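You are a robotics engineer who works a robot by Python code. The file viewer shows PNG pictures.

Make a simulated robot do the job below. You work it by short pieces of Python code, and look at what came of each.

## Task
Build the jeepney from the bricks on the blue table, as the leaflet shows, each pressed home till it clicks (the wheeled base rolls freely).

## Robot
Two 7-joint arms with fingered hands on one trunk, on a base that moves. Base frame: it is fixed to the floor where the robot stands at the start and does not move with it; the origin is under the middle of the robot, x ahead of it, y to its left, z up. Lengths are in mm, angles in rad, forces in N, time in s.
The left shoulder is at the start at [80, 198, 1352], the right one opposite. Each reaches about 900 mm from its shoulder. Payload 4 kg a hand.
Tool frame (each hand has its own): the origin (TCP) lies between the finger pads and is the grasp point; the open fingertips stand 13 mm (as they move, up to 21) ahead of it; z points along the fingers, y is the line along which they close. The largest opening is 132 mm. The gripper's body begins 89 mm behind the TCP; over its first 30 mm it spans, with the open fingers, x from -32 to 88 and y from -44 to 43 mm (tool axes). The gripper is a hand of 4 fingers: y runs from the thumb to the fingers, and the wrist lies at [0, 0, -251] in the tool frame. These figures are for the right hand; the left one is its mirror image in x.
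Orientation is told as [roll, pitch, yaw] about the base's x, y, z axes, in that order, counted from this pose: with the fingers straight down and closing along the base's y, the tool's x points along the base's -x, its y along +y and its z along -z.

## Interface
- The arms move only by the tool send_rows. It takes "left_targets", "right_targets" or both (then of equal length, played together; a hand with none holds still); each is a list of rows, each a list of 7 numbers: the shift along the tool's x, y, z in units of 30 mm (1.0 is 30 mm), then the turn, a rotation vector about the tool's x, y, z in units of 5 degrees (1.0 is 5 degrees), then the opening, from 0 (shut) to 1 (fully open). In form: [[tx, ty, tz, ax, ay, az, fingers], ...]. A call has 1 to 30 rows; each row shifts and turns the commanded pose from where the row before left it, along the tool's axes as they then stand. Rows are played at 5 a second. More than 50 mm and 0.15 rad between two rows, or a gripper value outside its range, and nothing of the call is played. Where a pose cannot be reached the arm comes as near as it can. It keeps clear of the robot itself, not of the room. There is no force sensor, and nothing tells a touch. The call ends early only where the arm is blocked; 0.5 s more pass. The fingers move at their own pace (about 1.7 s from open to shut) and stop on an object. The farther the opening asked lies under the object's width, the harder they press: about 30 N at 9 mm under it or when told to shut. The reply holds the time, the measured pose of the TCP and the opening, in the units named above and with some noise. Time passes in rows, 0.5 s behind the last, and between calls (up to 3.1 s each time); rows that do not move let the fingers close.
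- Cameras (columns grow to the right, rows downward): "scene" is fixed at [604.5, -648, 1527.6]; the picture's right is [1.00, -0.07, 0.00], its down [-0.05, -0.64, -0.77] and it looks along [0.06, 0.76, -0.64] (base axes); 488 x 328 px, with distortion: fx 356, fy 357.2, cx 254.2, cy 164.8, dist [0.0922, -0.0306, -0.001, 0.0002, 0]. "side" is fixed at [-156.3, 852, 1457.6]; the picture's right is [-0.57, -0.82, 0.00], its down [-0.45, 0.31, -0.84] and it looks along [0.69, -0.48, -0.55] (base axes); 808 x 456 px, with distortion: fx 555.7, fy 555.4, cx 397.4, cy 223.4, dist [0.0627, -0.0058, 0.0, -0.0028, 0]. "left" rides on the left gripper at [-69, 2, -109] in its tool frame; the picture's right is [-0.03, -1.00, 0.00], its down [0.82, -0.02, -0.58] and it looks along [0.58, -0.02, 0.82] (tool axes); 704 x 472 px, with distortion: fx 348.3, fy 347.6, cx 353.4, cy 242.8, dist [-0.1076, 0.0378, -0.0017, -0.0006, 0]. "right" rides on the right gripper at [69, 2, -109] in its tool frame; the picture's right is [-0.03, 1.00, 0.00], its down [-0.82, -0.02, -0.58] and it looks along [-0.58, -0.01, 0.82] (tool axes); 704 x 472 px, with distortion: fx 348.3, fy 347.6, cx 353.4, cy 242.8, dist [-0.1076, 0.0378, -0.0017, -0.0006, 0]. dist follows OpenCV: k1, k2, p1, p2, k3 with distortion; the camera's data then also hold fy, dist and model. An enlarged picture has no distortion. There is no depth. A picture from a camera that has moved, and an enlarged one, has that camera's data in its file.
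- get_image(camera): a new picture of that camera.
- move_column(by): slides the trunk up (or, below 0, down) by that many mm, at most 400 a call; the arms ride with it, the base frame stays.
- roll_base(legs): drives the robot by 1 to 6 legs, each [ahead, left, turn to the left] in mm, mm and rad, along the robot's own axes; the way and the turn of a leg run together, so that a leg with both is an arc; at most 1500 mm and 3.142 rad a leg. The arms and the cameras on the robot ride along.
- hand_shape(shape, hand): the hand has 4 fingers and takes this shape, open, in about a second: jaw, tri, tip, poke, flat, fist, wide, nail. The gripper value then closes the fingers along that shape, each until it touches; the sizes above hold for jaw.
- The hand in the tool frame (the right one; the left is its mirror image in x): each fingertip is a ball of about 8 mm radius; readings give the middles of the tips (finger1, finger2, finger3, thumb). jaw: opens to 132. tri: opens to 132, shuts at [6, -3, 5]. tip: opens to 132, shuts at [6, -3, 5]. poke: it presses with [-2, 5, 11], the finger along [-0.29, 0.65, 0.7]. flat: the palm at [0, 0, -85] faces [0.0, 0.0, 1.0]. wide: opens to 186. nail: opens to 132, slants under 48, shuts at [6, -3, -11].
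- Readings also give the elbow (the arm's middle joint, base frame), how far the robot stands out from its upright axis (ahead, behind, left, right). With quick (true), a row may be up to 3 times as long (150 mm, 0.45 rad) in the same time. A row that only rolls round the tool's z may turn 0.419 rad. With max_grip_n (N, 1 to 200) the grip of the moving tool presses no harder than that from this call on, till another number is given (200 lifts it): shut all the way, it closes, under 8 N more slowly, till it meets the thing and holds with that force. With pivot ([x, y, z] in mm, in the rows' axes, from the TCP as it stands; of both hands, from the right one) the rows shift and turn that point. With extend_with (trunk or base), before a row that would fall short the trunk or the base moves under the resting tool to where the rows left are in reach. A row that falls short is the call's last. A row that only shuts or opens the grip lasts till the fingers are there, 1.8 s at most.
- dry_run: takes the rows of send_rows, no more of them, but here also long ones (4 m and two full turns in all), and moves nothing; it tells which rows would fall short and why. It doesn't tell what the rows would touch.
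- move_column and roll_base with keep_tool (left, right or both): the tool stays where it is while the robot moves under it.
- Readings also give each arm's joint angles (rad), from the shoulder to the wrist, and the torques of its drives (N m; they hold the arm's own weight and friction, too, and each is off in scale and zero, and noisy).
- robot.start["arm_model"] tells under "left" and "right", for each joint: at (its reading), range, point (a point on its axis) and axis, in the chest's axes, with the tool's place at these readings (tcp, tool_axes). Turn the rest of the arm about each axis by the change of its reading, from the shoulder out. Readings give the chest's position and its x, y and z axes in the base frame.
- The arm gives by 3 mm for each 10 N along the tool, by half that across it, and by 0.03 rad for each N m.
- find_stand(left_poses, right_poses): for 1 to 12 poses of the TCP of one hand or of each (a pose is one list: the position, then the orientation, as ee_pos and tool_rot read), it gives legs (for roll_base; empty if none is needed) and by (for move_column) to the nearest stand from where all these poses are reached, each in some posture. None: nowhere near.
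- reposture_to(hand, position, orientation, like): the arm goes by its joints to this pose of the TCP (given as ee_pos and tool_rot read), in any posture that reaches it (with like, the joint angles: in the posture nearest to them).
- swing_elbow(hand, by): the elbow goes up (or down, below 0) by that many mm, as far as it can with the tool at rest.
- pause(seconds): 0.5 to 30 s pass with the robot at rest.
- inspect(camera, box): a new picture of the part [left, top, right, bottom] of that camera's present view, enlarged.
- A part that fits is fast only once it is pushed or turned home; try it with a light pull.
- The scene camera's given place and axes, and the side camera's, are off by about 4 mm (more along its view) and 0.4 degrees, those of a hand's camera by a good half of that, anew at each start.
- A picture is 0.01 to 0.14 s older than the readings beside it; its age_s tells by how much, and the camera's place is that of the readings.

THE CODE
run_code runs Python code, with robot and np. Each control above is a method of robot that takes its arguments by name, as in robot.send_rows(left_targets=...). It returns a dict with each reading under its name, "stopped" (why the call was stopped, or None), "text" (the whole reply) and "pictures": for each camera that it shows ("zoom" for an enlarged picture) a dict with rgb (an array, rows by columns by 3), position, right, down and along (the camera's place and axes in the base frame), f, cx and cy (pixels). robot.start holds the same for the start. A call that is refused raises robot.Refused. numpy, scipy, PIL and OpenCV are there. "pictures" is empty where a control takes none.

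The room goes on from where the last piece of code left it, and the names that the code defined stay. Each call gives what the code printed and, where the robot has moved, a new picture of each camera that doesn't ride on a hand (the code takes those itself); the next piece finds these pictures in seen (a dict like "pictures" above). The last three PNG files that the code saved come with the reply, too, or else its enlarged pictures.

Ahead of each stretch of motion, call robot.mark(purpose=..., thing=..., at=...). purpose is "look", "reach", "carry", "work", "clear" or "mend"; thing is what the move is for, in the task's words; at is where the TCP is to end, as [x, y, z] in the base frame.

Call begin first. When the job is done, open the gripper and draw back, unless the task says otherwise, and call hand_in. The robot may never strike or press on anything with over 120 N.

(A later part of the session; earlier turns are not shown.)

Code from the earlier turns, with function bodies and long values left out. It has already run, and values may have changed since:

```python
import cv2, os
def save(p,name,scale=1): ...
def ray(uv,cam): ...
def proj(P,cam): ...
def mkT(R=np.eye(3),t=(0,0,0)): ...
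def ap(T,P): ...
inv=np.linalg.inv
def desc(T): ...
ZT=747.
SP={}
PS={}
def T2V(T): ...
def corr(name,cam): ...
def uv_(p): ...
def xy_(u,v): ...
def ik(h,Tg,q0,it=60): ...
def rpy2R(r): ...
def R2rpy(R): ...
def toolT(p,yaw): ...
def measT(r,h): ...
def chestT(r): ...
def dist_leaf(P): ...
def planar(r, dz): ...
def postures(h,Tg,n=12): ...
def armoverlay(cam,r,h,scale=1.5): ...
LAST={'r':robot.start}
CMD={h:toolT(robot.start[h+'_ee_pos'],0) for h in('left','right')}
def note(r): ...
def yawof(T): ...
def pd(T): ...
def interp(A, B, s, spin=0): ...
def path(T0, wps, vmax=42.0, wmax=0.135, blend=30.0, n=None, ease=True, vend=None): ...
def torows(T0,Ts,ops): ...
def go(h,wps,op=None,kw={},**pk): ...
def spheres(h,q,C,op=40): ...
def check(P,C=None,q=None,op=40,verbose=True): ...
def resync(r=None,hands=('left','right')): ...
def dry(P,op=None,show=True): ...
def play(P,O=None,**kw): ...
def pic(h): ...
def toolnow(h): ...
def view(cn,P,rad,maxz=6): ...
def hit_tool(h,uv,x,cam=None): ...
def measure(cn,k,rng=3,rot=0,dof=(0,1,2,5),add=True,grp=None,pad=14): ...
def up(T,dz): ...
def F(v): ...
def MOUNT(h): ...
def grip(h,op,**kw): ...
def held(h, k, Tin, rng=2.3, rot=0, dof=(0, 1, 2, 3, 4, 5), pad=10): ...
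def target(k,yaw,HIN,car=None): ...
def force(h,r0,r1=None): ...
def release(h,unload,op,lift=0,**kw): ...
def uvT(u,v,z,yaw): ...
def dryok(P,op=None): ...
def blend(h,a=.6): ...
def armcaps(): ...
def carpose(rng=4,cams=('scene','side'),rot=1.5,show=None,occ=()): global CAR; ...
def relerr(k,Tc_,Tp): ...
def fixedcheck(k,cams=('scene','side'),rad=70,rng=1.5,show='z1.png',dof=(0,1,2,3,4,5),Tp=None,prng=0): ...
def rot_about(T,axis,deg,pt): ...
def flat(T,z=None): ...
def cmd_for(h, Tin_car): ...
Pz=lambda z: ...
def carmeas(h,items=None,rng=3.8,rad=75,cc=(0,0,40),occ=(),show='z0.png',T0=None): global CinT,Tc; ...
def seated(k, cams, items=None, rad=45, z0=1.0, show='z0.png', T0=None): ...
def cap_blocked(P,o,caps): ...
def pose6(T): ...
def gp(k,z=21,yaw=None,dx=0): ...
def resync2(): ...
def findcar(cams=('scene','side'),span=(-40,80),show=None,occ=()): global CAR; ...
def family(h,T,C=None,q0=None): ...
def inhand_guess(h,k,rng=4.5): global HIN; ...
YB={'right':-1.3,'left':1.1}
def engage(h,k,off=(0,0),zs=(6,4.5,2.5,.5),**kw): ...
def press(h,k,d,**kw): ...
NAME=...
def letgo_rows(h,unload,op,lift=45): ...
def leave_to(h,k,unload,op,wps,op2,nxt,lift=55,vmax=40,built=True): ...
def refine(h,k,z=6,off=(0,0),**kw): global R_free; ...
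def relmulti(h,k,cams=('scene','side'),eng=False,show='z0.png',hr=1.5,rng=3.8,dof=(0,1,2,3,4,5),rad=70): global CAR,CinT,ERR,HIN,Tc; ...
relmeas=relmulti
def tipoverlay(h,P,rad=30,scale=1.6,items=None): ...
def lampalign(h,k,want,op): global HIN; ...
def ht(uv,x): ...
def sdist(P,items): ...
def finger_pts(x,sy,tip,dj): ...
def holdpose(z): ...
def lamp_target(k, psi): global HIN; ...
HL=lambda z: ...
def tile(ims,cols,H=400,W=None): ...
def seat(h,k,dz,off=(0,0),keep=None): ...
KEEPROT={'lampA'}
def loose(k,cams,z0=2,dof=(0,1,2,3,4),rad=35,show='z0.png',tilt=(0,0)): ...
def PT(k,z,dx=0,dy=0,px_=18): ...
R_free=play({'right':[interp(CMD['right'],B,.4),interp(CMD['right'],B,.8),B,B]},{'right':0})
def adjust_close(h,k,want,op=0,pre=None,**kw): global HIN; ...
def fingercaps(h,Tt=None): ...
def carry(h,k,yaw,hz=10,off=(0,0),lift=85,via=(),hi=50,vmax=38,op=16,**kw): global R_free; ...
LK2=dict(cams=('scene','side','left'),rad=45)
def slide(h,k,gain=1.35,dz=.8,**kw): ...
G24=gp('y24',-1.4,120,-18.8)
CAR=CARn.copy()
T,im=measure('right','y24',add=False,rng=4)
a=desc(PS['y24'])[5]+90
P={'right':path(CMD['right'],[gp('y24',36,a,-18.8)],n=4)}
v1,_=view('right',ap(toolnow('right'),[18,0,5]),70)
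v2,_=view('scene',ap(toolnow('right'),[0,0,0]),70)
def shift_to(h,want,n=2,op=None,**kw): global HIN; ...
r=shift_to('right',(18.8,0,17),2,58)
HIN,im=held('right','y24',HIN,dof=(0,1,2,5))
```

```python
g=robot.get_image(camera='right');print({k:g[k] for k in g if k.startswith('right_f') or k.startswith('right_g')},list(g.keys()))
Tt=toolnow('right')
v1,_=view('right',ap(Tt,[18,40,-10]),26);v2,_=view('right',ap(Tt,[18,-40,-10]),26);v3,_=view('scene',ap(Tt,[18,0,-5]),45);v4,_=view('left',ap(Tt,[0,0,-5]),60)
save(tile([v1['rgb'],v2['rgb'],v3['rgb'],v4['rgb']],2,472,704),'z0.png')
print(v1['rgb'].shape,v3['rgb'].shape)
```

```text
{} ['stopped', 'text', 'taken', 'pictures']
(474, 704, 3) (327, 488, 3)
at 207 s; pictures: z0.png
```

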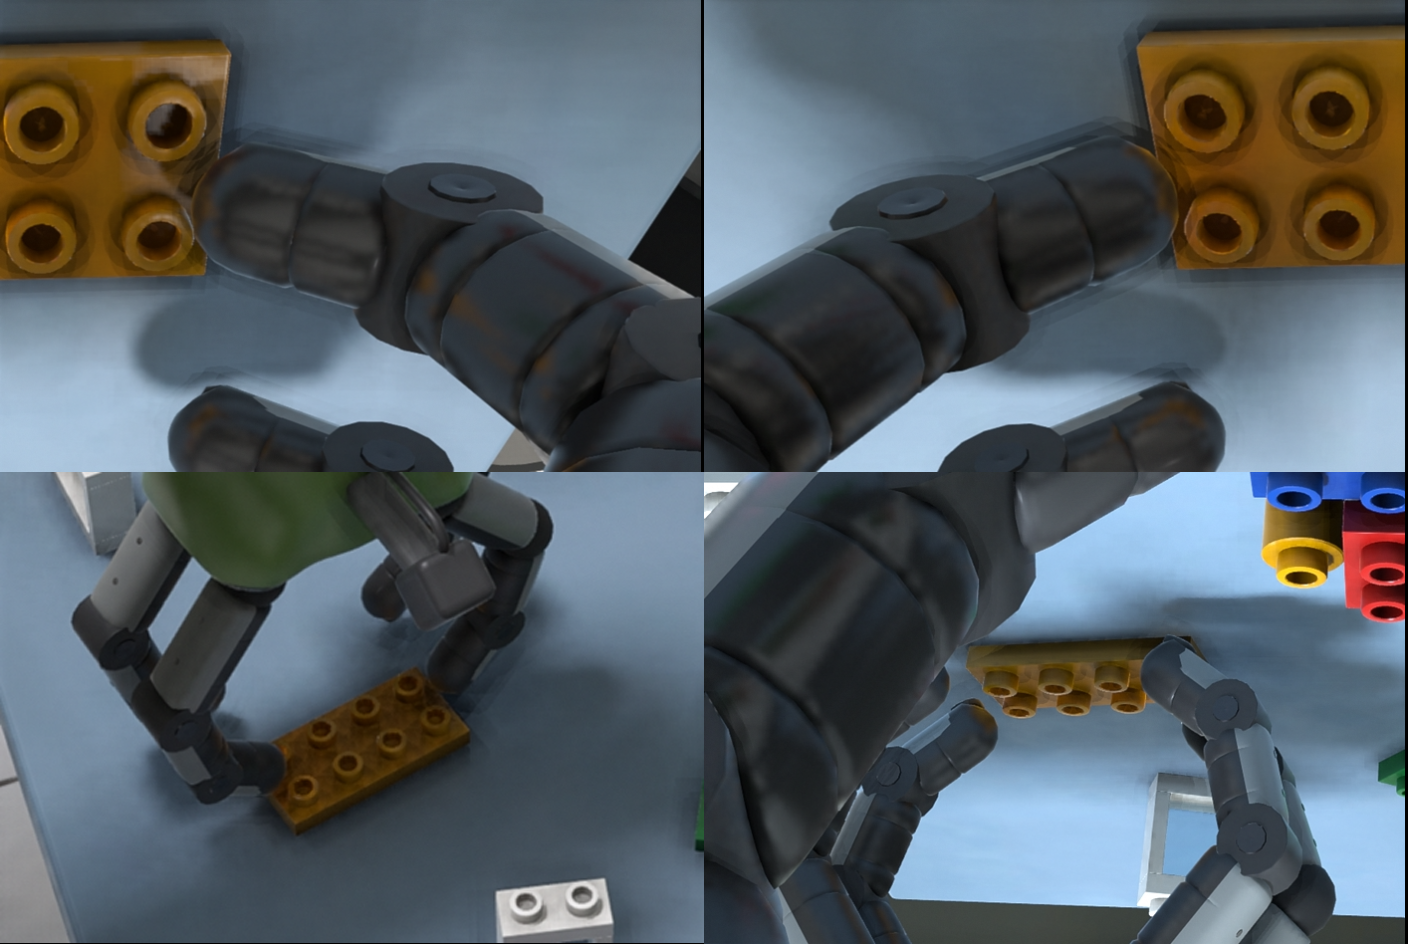

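```python
def hitT(uv,v,x,Tt):
    Ti=inv(Tt);o=ap(Ti,v['position']);d=ray(np.array(uv,float),v)@Ti[:3,:3].T;d=np.atleast_2d(d)
    return o+d*((x-o[0])/d[:,:1])
s=474/472
print(hitT([[462*s,186*s]],v1,29,Tt),hitT([[208*s,201*s]],v2,29,Tt))
print('far nail',hitT([[205*s,387*s]],v1,-18+4,Tt),hitT([[(1185-704)*s,382*s]],v2,-18+4,Tt))
print('far joint',hitT([[388*s,457*s]],v1,-7,Tt),hitT([[(1000-704)*s,460*s]],v2,-7,Tt))
v5,_=view('right',ap(Tt,[-18,33,0]),14);v6,_=view('right',ap(Tt,[-18,-36,0]),14);v7,_=view('left',ap(Tt,[-18,33,0]),14);v8,_=view('left',ap(Tt,[-18,-36,0]),14)
def gridov(v,x,sy):
    im=v['rgb'].copy()
    for y in range(24,48,2):
        for z in range(-14,12,2):
            u,w=proj(ap(Tt,np.array([[x,sy*y+YB['right'],z]])),v)[0]
            cv2.circle(im,(int(round(u)),int(round(w))),2 if (y==32 or z==0) else 1,(255,0,0) if (y==32 or z==0) else (255,255,0),-1)
    return im
save(tile([gridov(v5,-14,1),gridov(v6,-14,-1),v7['rgb'],v8['rgb']],2,472,704),'z0.png')
```

```text
[[ 29.    48.05 -19.75]] [[ 29.   -49.66 -22.14]]
far nail [[-14.    31.03   5.79]] [[-14.   -34.26   5.74]]
far joint [[ -7.    48.31 -19.66]] [[ -7.   -51.33 -19.75]]
at 207 s; pictures: z0.png
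```

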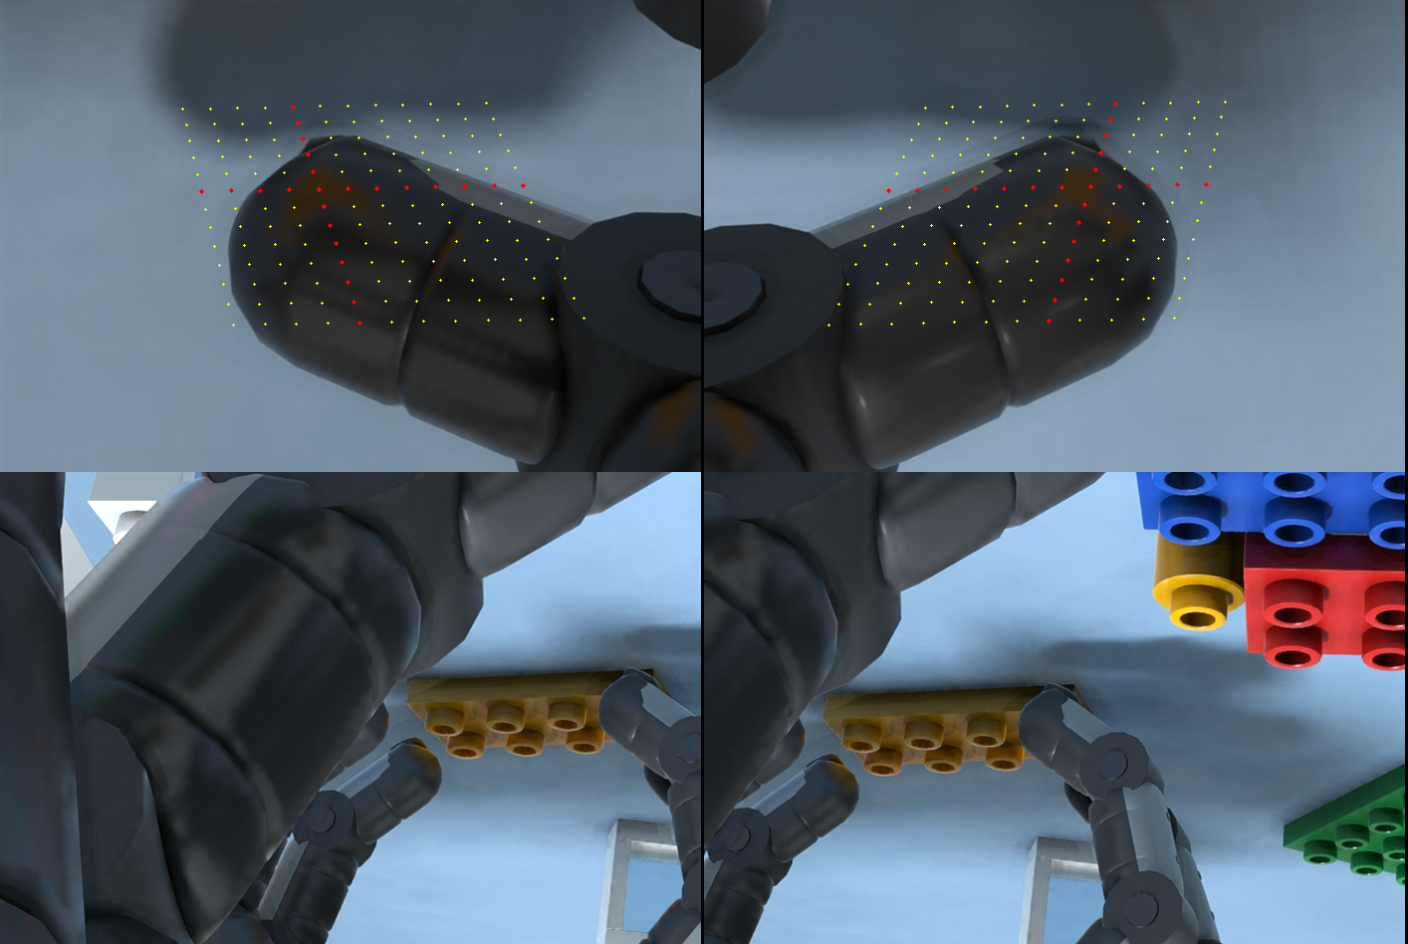

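```python
h='right';d=HIN[:3,3]-np.array([18.8,YB[h],8.9]);A0=CMD[h];A=A0@mkT(t=d);HIN=mkT(t=-d)@HIN
r=play({h:[interp(A0,A,s) for s in (.05,.3,.7,1)]},{h:62});print(r['right_fingertips'])
HIN,im=held('right','y24',HIN,dof=(0,1,2,5));save(tipoverlay('right',ap(toolnow('right'),[18,0,8]),48,1.2),'z0.png')
```

```text
right at [572.1  -23.5  758.2   -0.06   0.11 120.44] err [-1.11 -0.8   1.49 -0.06  0.11 -0.04] w 62.1 t 208.2
[[17.5, 38.7, -0.9], [-17.8, 38.5, -0.9], [-17.3, -39.2, -1.5], [18.9, -38.7, -1.1]]
y24 in hand [18.01 -1.76  9.33] [-179.94   -0.08  -90.02] 1.19
at 208 s; pictures: scene, side, z0.png
```

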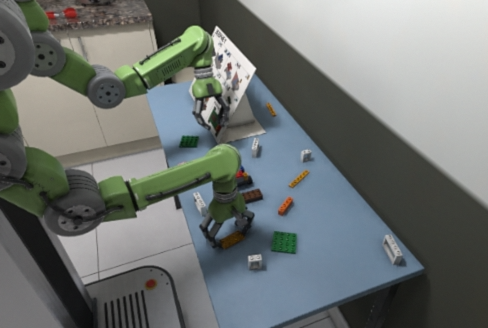

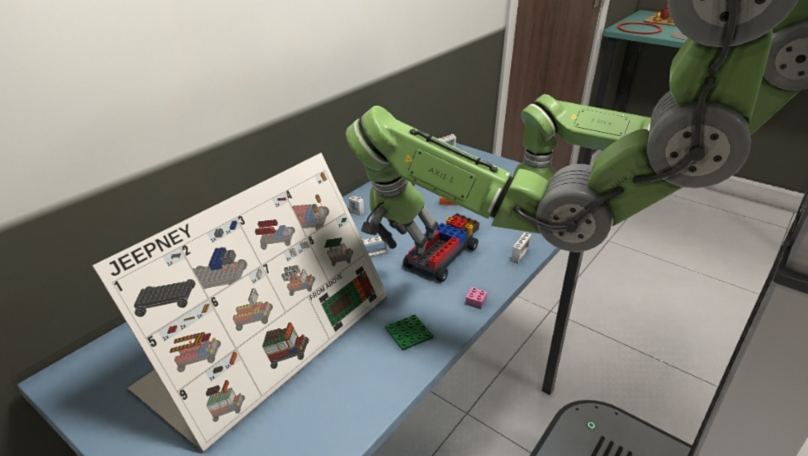

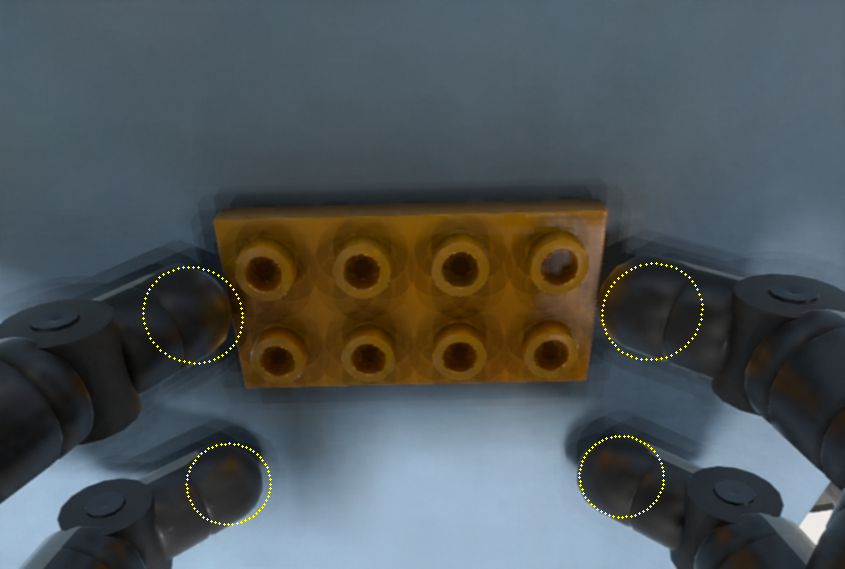

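```python
A=up(CMD[h],-.6);r=play({h:[A]*7},{h:0},max_grip_n=8);print(r['right_fingertips'])
HIN,im=held('right','y24',HIN);save(tipoverlay('right',ap(toolnow('right'),[18,0,8]),48,1.2),'z0.png')
```

```text
right at [573.4  -23.7  757.8   -0.17   0.17 120.44] err [ 0.19 -1.    1.69 -0.17  0.17 -0.04] w 37.8 t 210.1
[[17.7, 35.8, -5.7], [-17.8, 11.8, -10.8], [-18.2, -13.5, -11.2], [19.1, -34.0, -7.7]]
y24 in hand [18.16 -1.46  8.58] [-179.72    0.09  -89.32] 1.2
at 210 s; pictures: scene, side, z0.png
```

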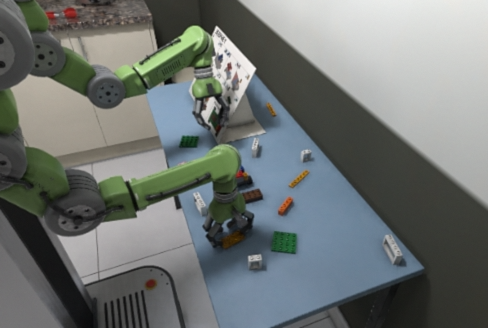

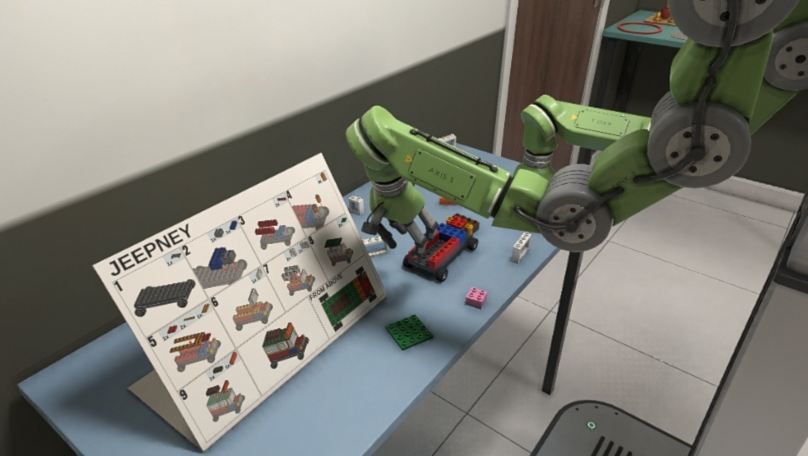

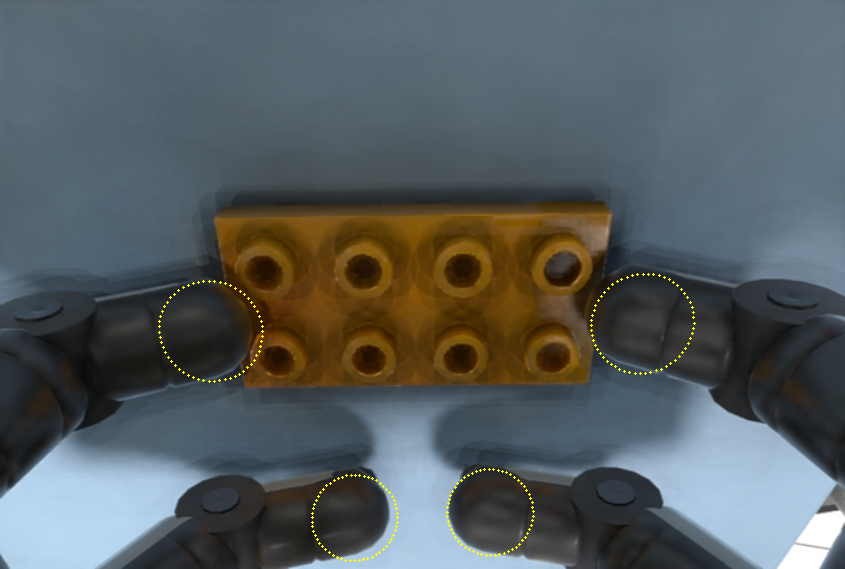

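```python
robot.mark(purpose='carry',thing=NAME['y24'],at=F(target('y24',110,HIN)[:3,3]))
A=CMD[h];r=play({h:[A,A,up(A,1),up(A,2.5),up(A,5),up(A,8)]});print(r['right_fingertips'])
HIN,im=held('right','y24',HIN,rng=0);Tt=toolnow(h)
v3,_=view('scene',ap(Tt,[18,0,0]),35);v4,_=view('left',ap(Tt,[18,0,0]),40)
save(tile([tipoverlay('right',ap(Tt,[18,0,8]),48,1.,[(SP['y24'],Tt@HIN)]),v3['rgb'],v4['rgb']],3,420,630),'z0.png')
```

```text
right at [572.9  -22.9  763.8   -0.06   0.11 120.44] err [-0.31 -0.2  -0.31 -0.06  0.11 -0.04] w 34.2 t 211.7
[[17.9, 34.1, -7.2], [-18.4, 6.4, -11.8], [-17.8, -6.1, -11.4], [18.5, -31.7, -10.7]]
y24 in hand [18.53 -2.66  7.35] [179.73   2.17 -88.88] 1.17
at 212 s; pictures: scene, side, z0.png
```

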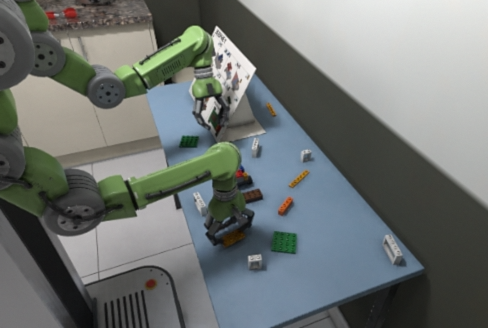

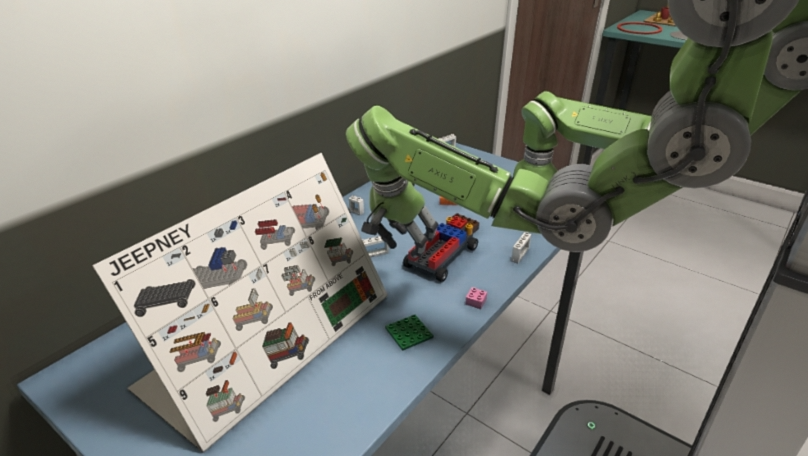

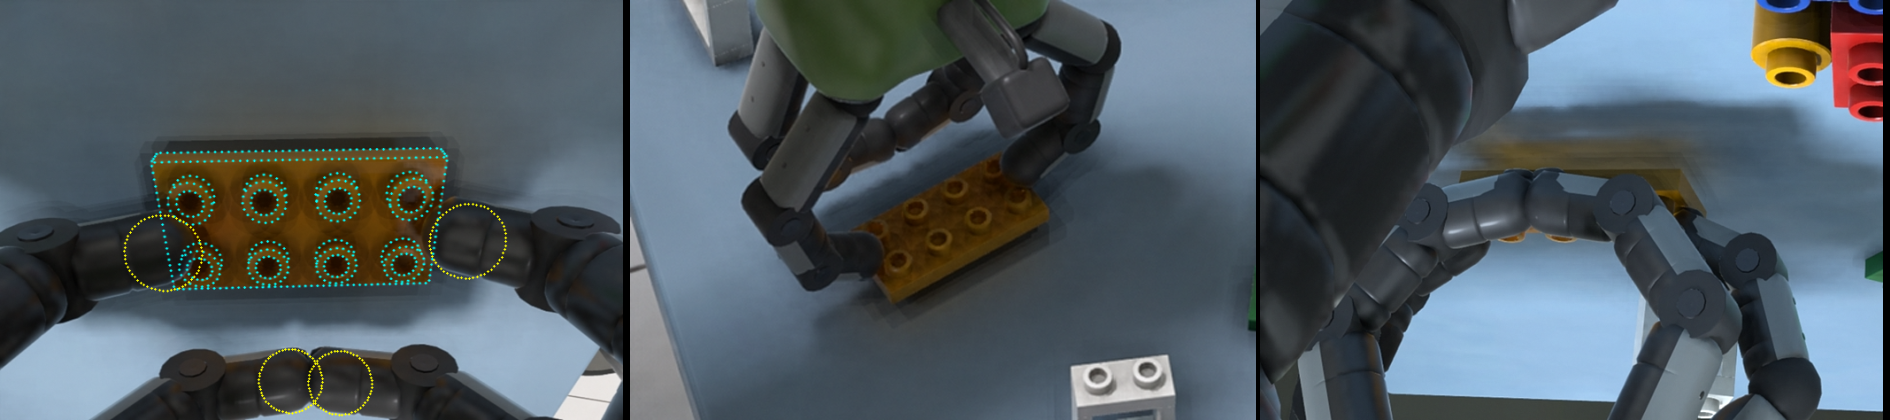

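```python
H0=HIN.copy();HIN,im=held('right','y24',HIN,rng=0);print('creep',T2V(inv(H0)@HIN))
if np.abs(T2V(inv(H0)@HIN)[:3]).max()<.8:
    carry('right','y24',110,hz=12,off=(-.8,0),lift=80,hi=42,vmax=34,op=55,**LK2)
    print(LAST['r']['right_fingertips'])
```

```text
y24 in hand [18.58 -2.62  7.36] [179.41   2.04 -88.95] 1.15
creep [-0.04 -0.05 -0.01 -0.32  0.13  0.07]
{'leaf': 155.41, 'wall': 301.15, 'arms': 84.67, 'ik': 0.01, 'j7': 0.86} {'right': array([-0.58,  0.27,  0.44,  0.93,  2.48,  2.05, -0.18])}
DRY: every row is in reach
right at [582.2  214.   818.1    2.12  -0.4  111.84] err [-0.8  -0.33 -1.62  0.09  0.23  0.13] w 34.2 t 214.5
hand only [-0.67 -1.78 10.99 -0.12 -0.02  0.18] 
all cams  [-0.35 -1.79 11.49 -0.26 -0.48  0.25] 1.23 car scores 1.29 1.05 1.24 1.22 HIN [19.05 -2.65  6.88] car [581.02 227.21 -69.34]
[[17.9, 34.1, -7.2], [-18.4, 6.4, -11.8], [-17.8, -6.1, -11.4], [18.5, -31.7, -10.7]]
at 215 s; pictures: scene, side, z0.png
```

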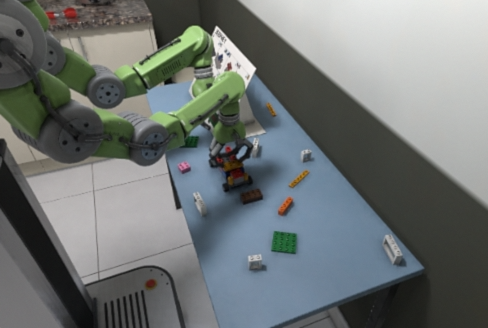

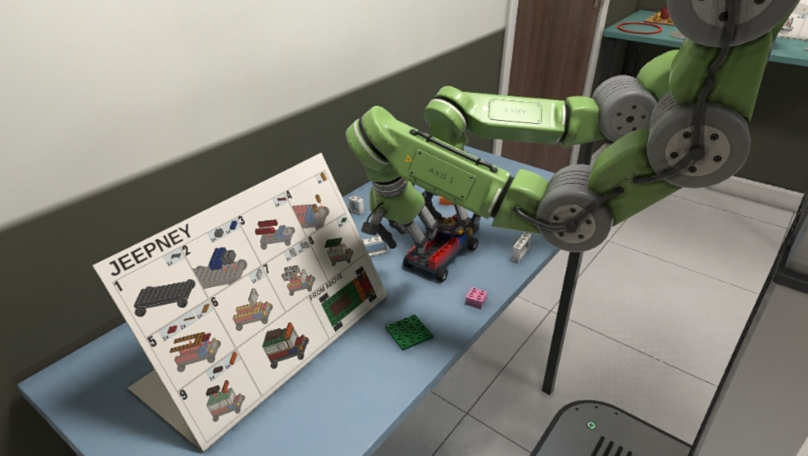

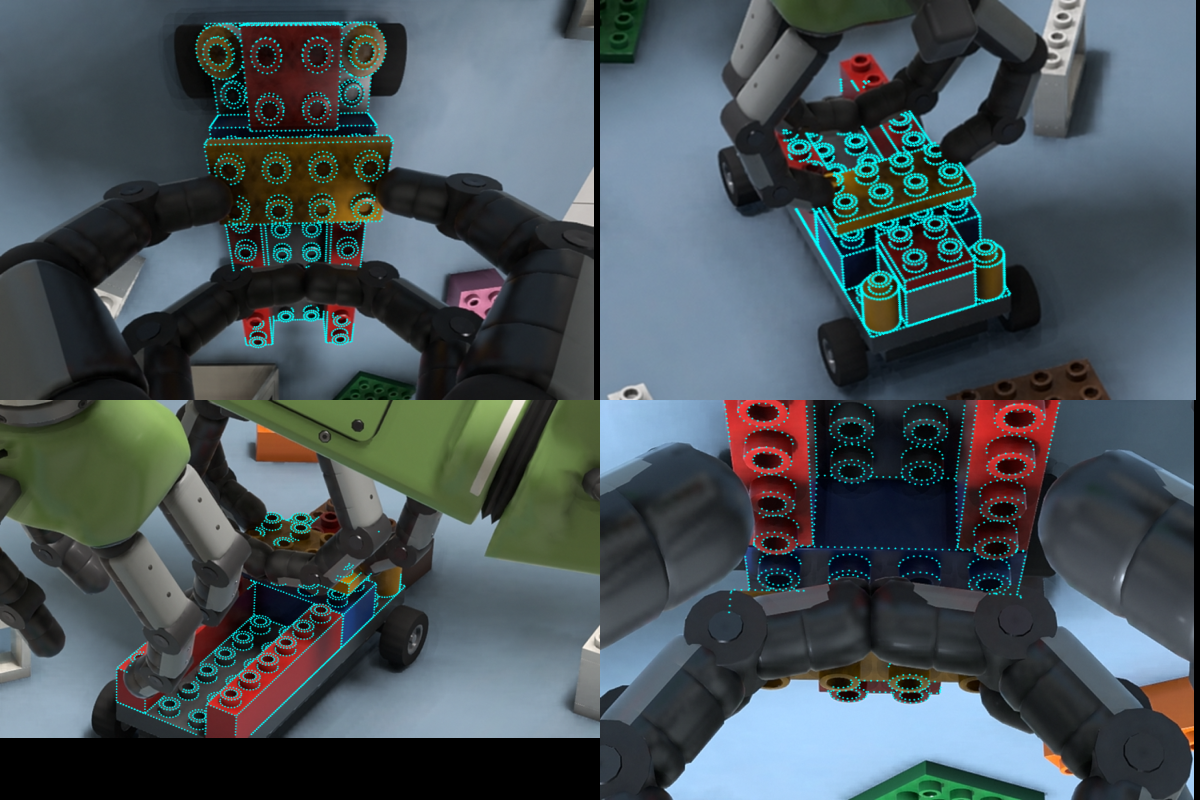

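```python
refine('right','y24',7.6,off=(-.5,0),**LK2)
```

```text
right at [582.8  215.   815.6    1.78  -1.03 111.55] err [-1.89 -0.08 -0.38  0.01  0.07  0.09] w 34.2 t 215.2
hand only [-0.48 -0.16  7.89  0.16  0.74 -0.09] 
all cams  [-0.18 -0.19  8.38  0.03  0.44 -0.06] 1.22 car scores 1.33 1.11 1.26 1.26 HIN [19.   -2.63  6.9 ] car [580.99 227.32 -69.36]
at 215 s; pictures: scene, side, z0.png
```

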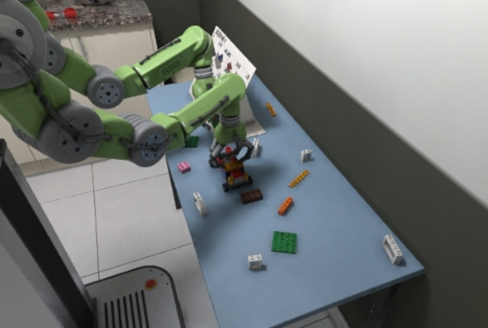

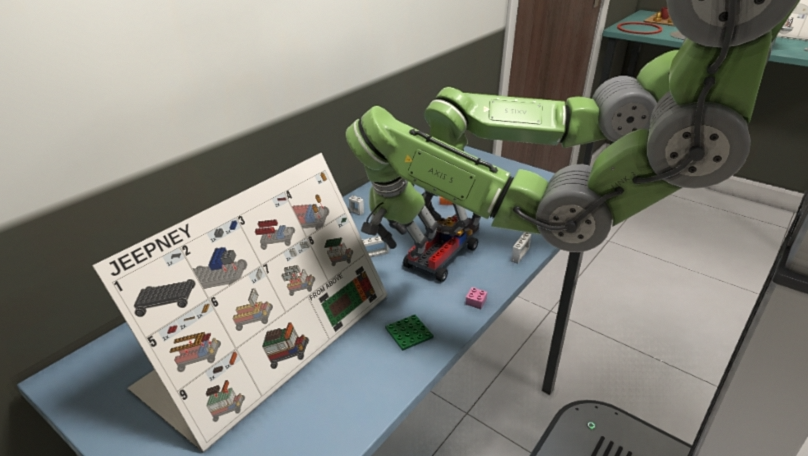

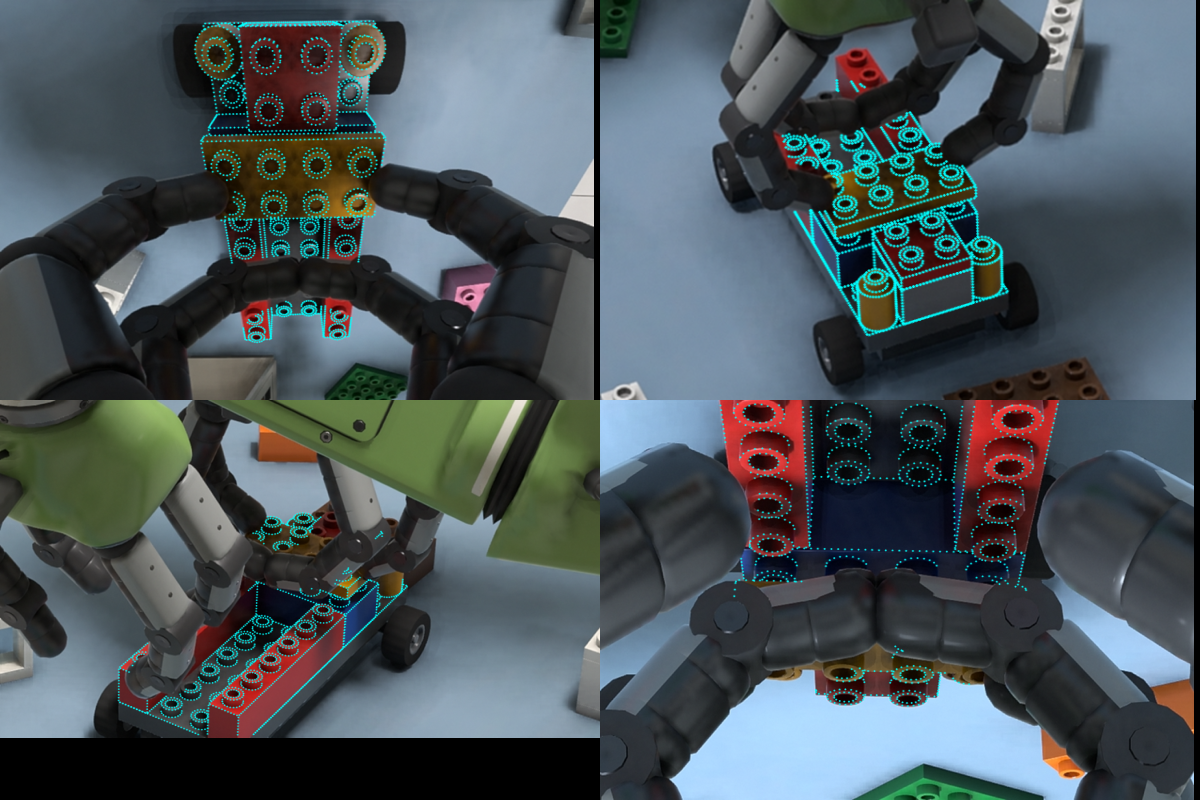

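```python
KEEPROT=set(KEEPROT)|{'y24'} if not isinstance(KEEPROT,list) else KEEPROT+['y24']
r=engage('right','y24',off=(-.4,0),zs=(6.5,4.8,3,1.2),**LK2);print(r['right_fingertips'])
```

```text
right at [584.6  214.7  811.4    1.78  -0.97 111.44] err [-0.2  -0.66  2.6   0.01  0.13 -0.02] w 34.2 t 216.3
hand only [-0.31 -0.01  3.11  0.4   0.53  0.16] 
all cams  [0.1  0.02 3.78 0.42 0.   0.08] 1.23 car scores 1.3 1.11 1.29 1.34 HIN [19.45 -1.13  7.04] car [579.62 226.79 -69.3 ]
F [  6.24   4.47 -11.13]
[[17.9, 31.0, -8.1], [-18.4, 6.4, -11.8], [-17.8, -6.1, -11.4], [18.5, -30.6, -9.4]]
at 216 s; pictures: scene, side, z0.png
```

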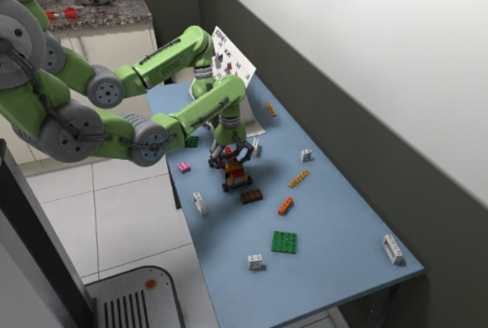

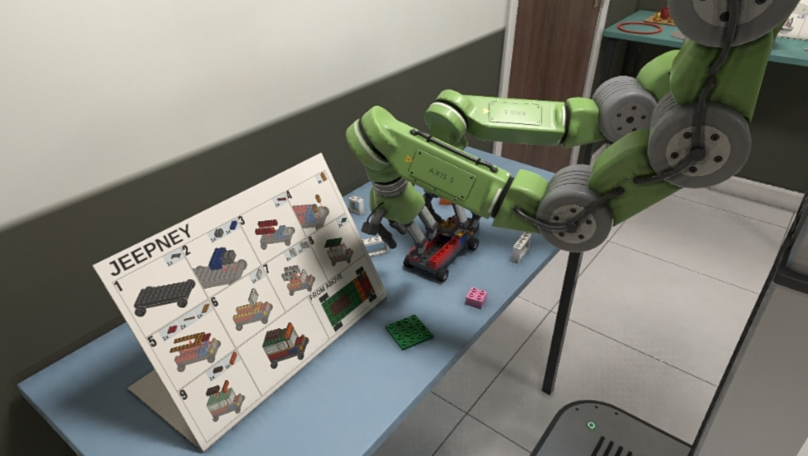

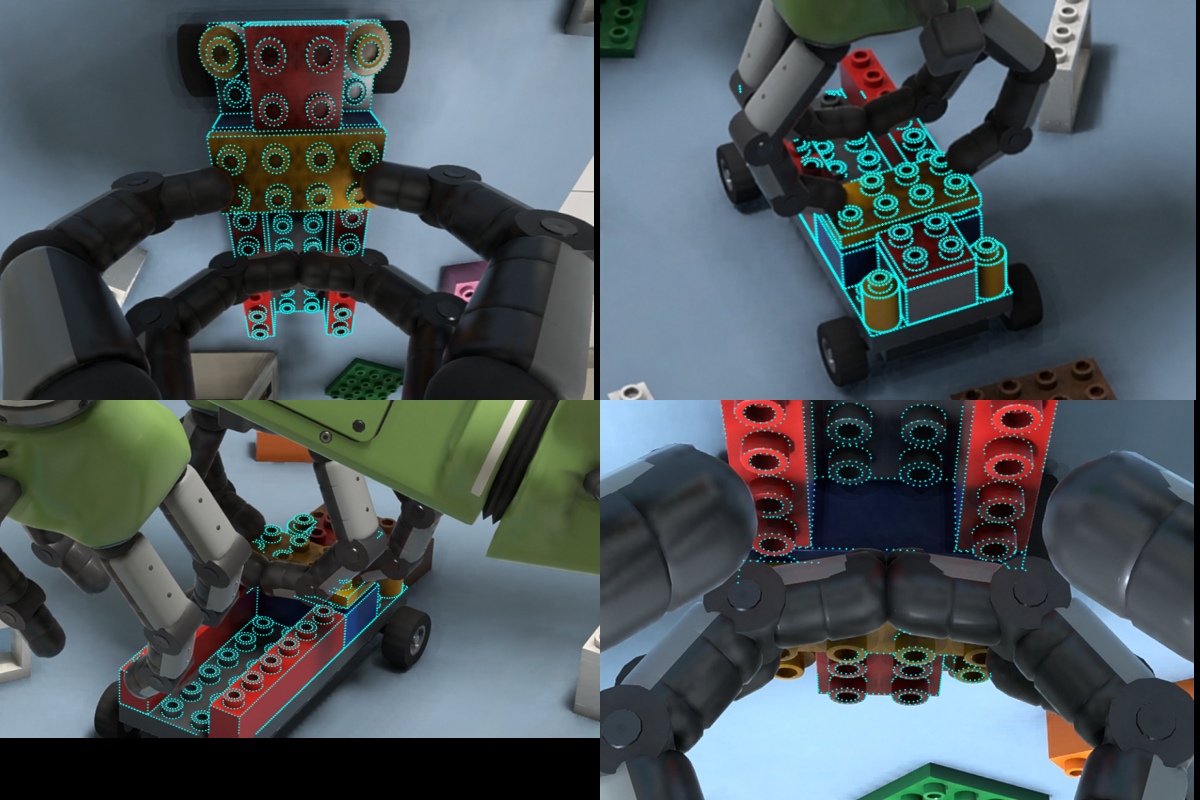

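```python
r=press('right','y24',9,**LK2)
```

```text
right at [585.1  217.4  808.7    1.72  -0.8  111.33] err [ 0.3   2.04  8.9  -0.04  0.3  -0.14] w 33.8 t 217.4
hand only [-0.24  0.05  2.25  2.18  0.95  0.07] 
all cams  [0.08 0.12 2.79 2.23 0.52 0.03] 1.28 car scores 1.31 1.09 1.27 1.27 HIN [19.31  0.21  5.35] car [578.85 228.09 -69.27]
F [  8.81   8.65 -26.7 ] [[18.3, 33.0, -7.9], [-18.4, 6.4, -11.8], [-17.8, -6.1, -11.4], [19.0, -29.1, -11.8]]
at 217 s; pictures: scene, side, z0.png
```

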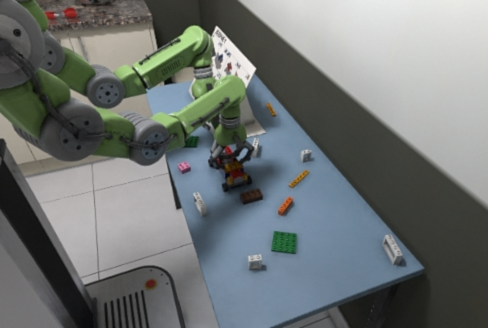

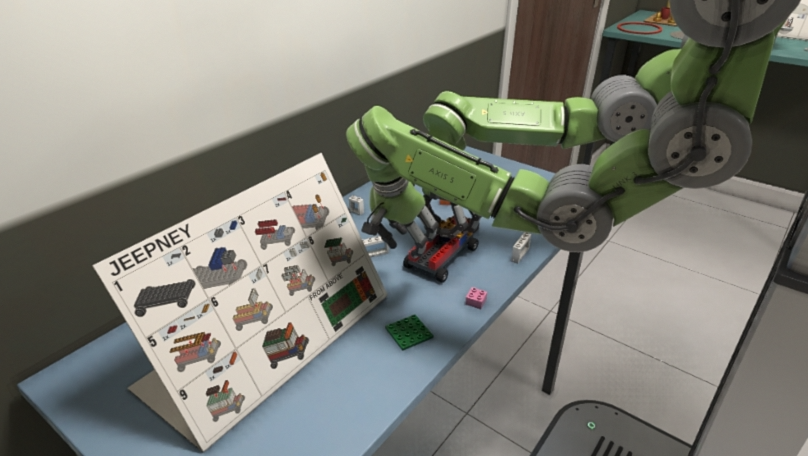

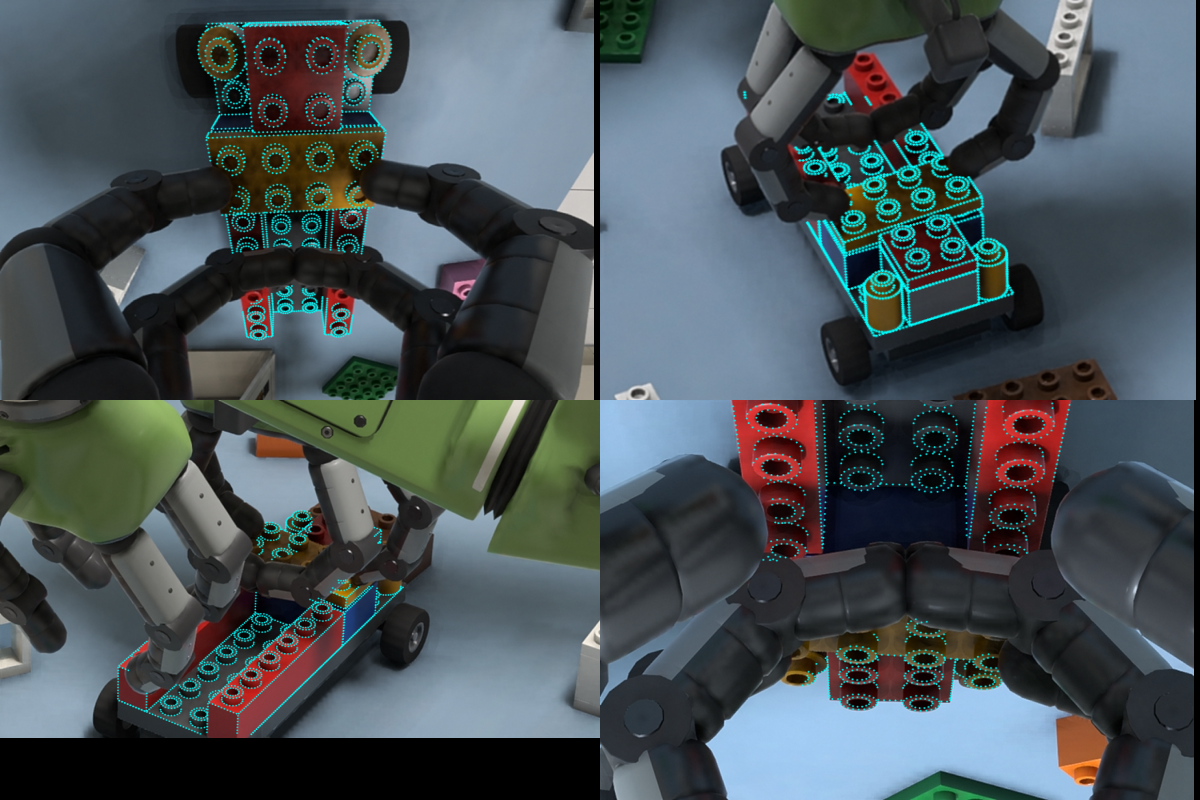

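```python
A=CMD[h];c=ap(A,HIN[:3,3]);B=up(rot_about(A,CAR[:3,0],-2.6,c),-4)
r=play({h:[interp(A,B,s) for s in (.35,.7,1)]});relmeas(h,'y24',eng=True,**LK2);print('F',force(h,R_free),r['right_fingertips'])
```

```text
right at [585.6  217.6  806.2    3.95  -0.8  111.33] err [ 0.56  2.15 10.41 -0.41  0.34 -0.09] w 33.7 t 218.5
hand only [-0.3   0.   -0.06  0.23  0.88 -0.05] 
all cams  [ 0.02  0.1   0.47  0.33  0.45 -0.07] 1.29 car scores 1.36 1.08 1.28 1.26 HIN [19.08  1.08  4.91] car [578.57 229.16 -69.35]
F [ 15.    17.68 -39.58] [[18.6, 33.7, -9.5], [-18.4, 6.4, -11.8], [-17.8, -6.1, -11.4], [19.0, -28.4, -11.8]]
at 219 s; pictures: scene, side, z0.png
```

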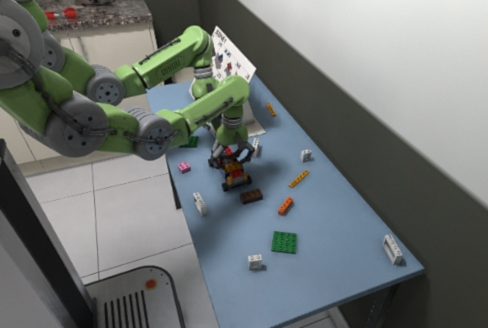

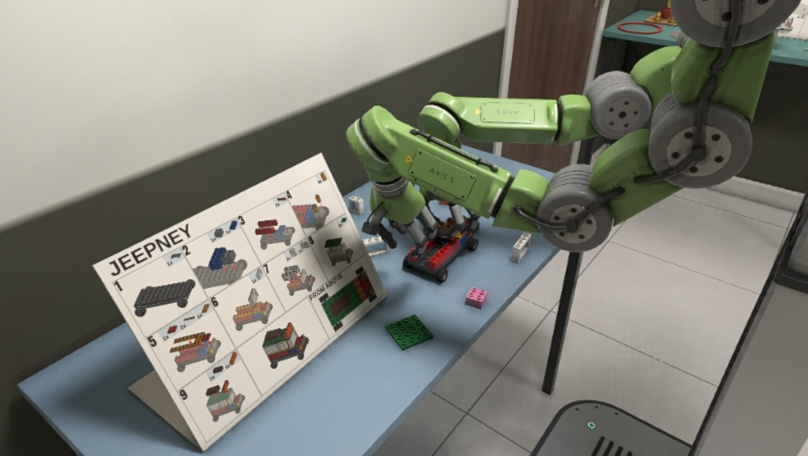

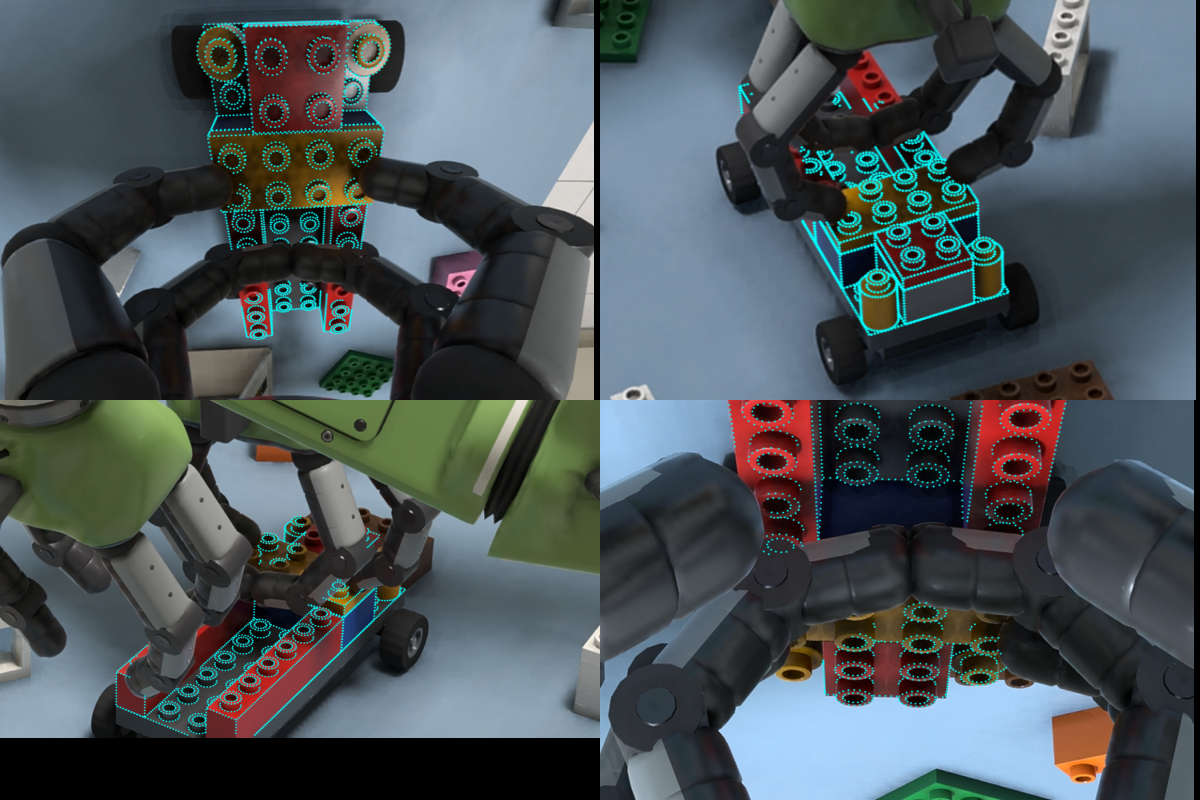

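```python
r=LAST['r'];C=chestT(r);print(uv_(C[:2,3]),C[2,3])
ims=[]
for cn in('scene','side'):
    p=corr(cn,pic(cn));im=cv2.resize(p['rgb'],None,fx=2 if cn=='scene' else 1.4,fy=2 if cn=='scene' else 1.4);sc=2 if cn=='scene' else 1.4
    def ln(P,col):
        for u,w in (proj(np.array(P),p)+.5)*sc:
            if abs(u)<3000 and abs(w)<3000: cv2.circle(im,(int(u),int(w)),1,col,-1)
    ln([[*xy_(0,v),ZT] for v in range(-100,1100,10)],(255,255,0))
    u0,v0=uv_(C[:2,3])
    for du,col in((0,(255,0,0)),(-100,(0,255,0)),(-200,(0,255,255))):
        ln([[*xy_(u0+du,v0+dv),ZT] for dv in range(-100,101,5)],col)
    ln([[*xy_(u0+275*np.cos(a),v0+275*np.sin(a)),200] for a in np.arange(0,6.28,.05)],(255,0,255))
    ims.append(im)
save(ims[0],'z0.png');save(ims[1],'z1.png')
```

```text
[-302.94  390.16] 1351.6
at 219 s; pictures: z0.png, z1.png
```

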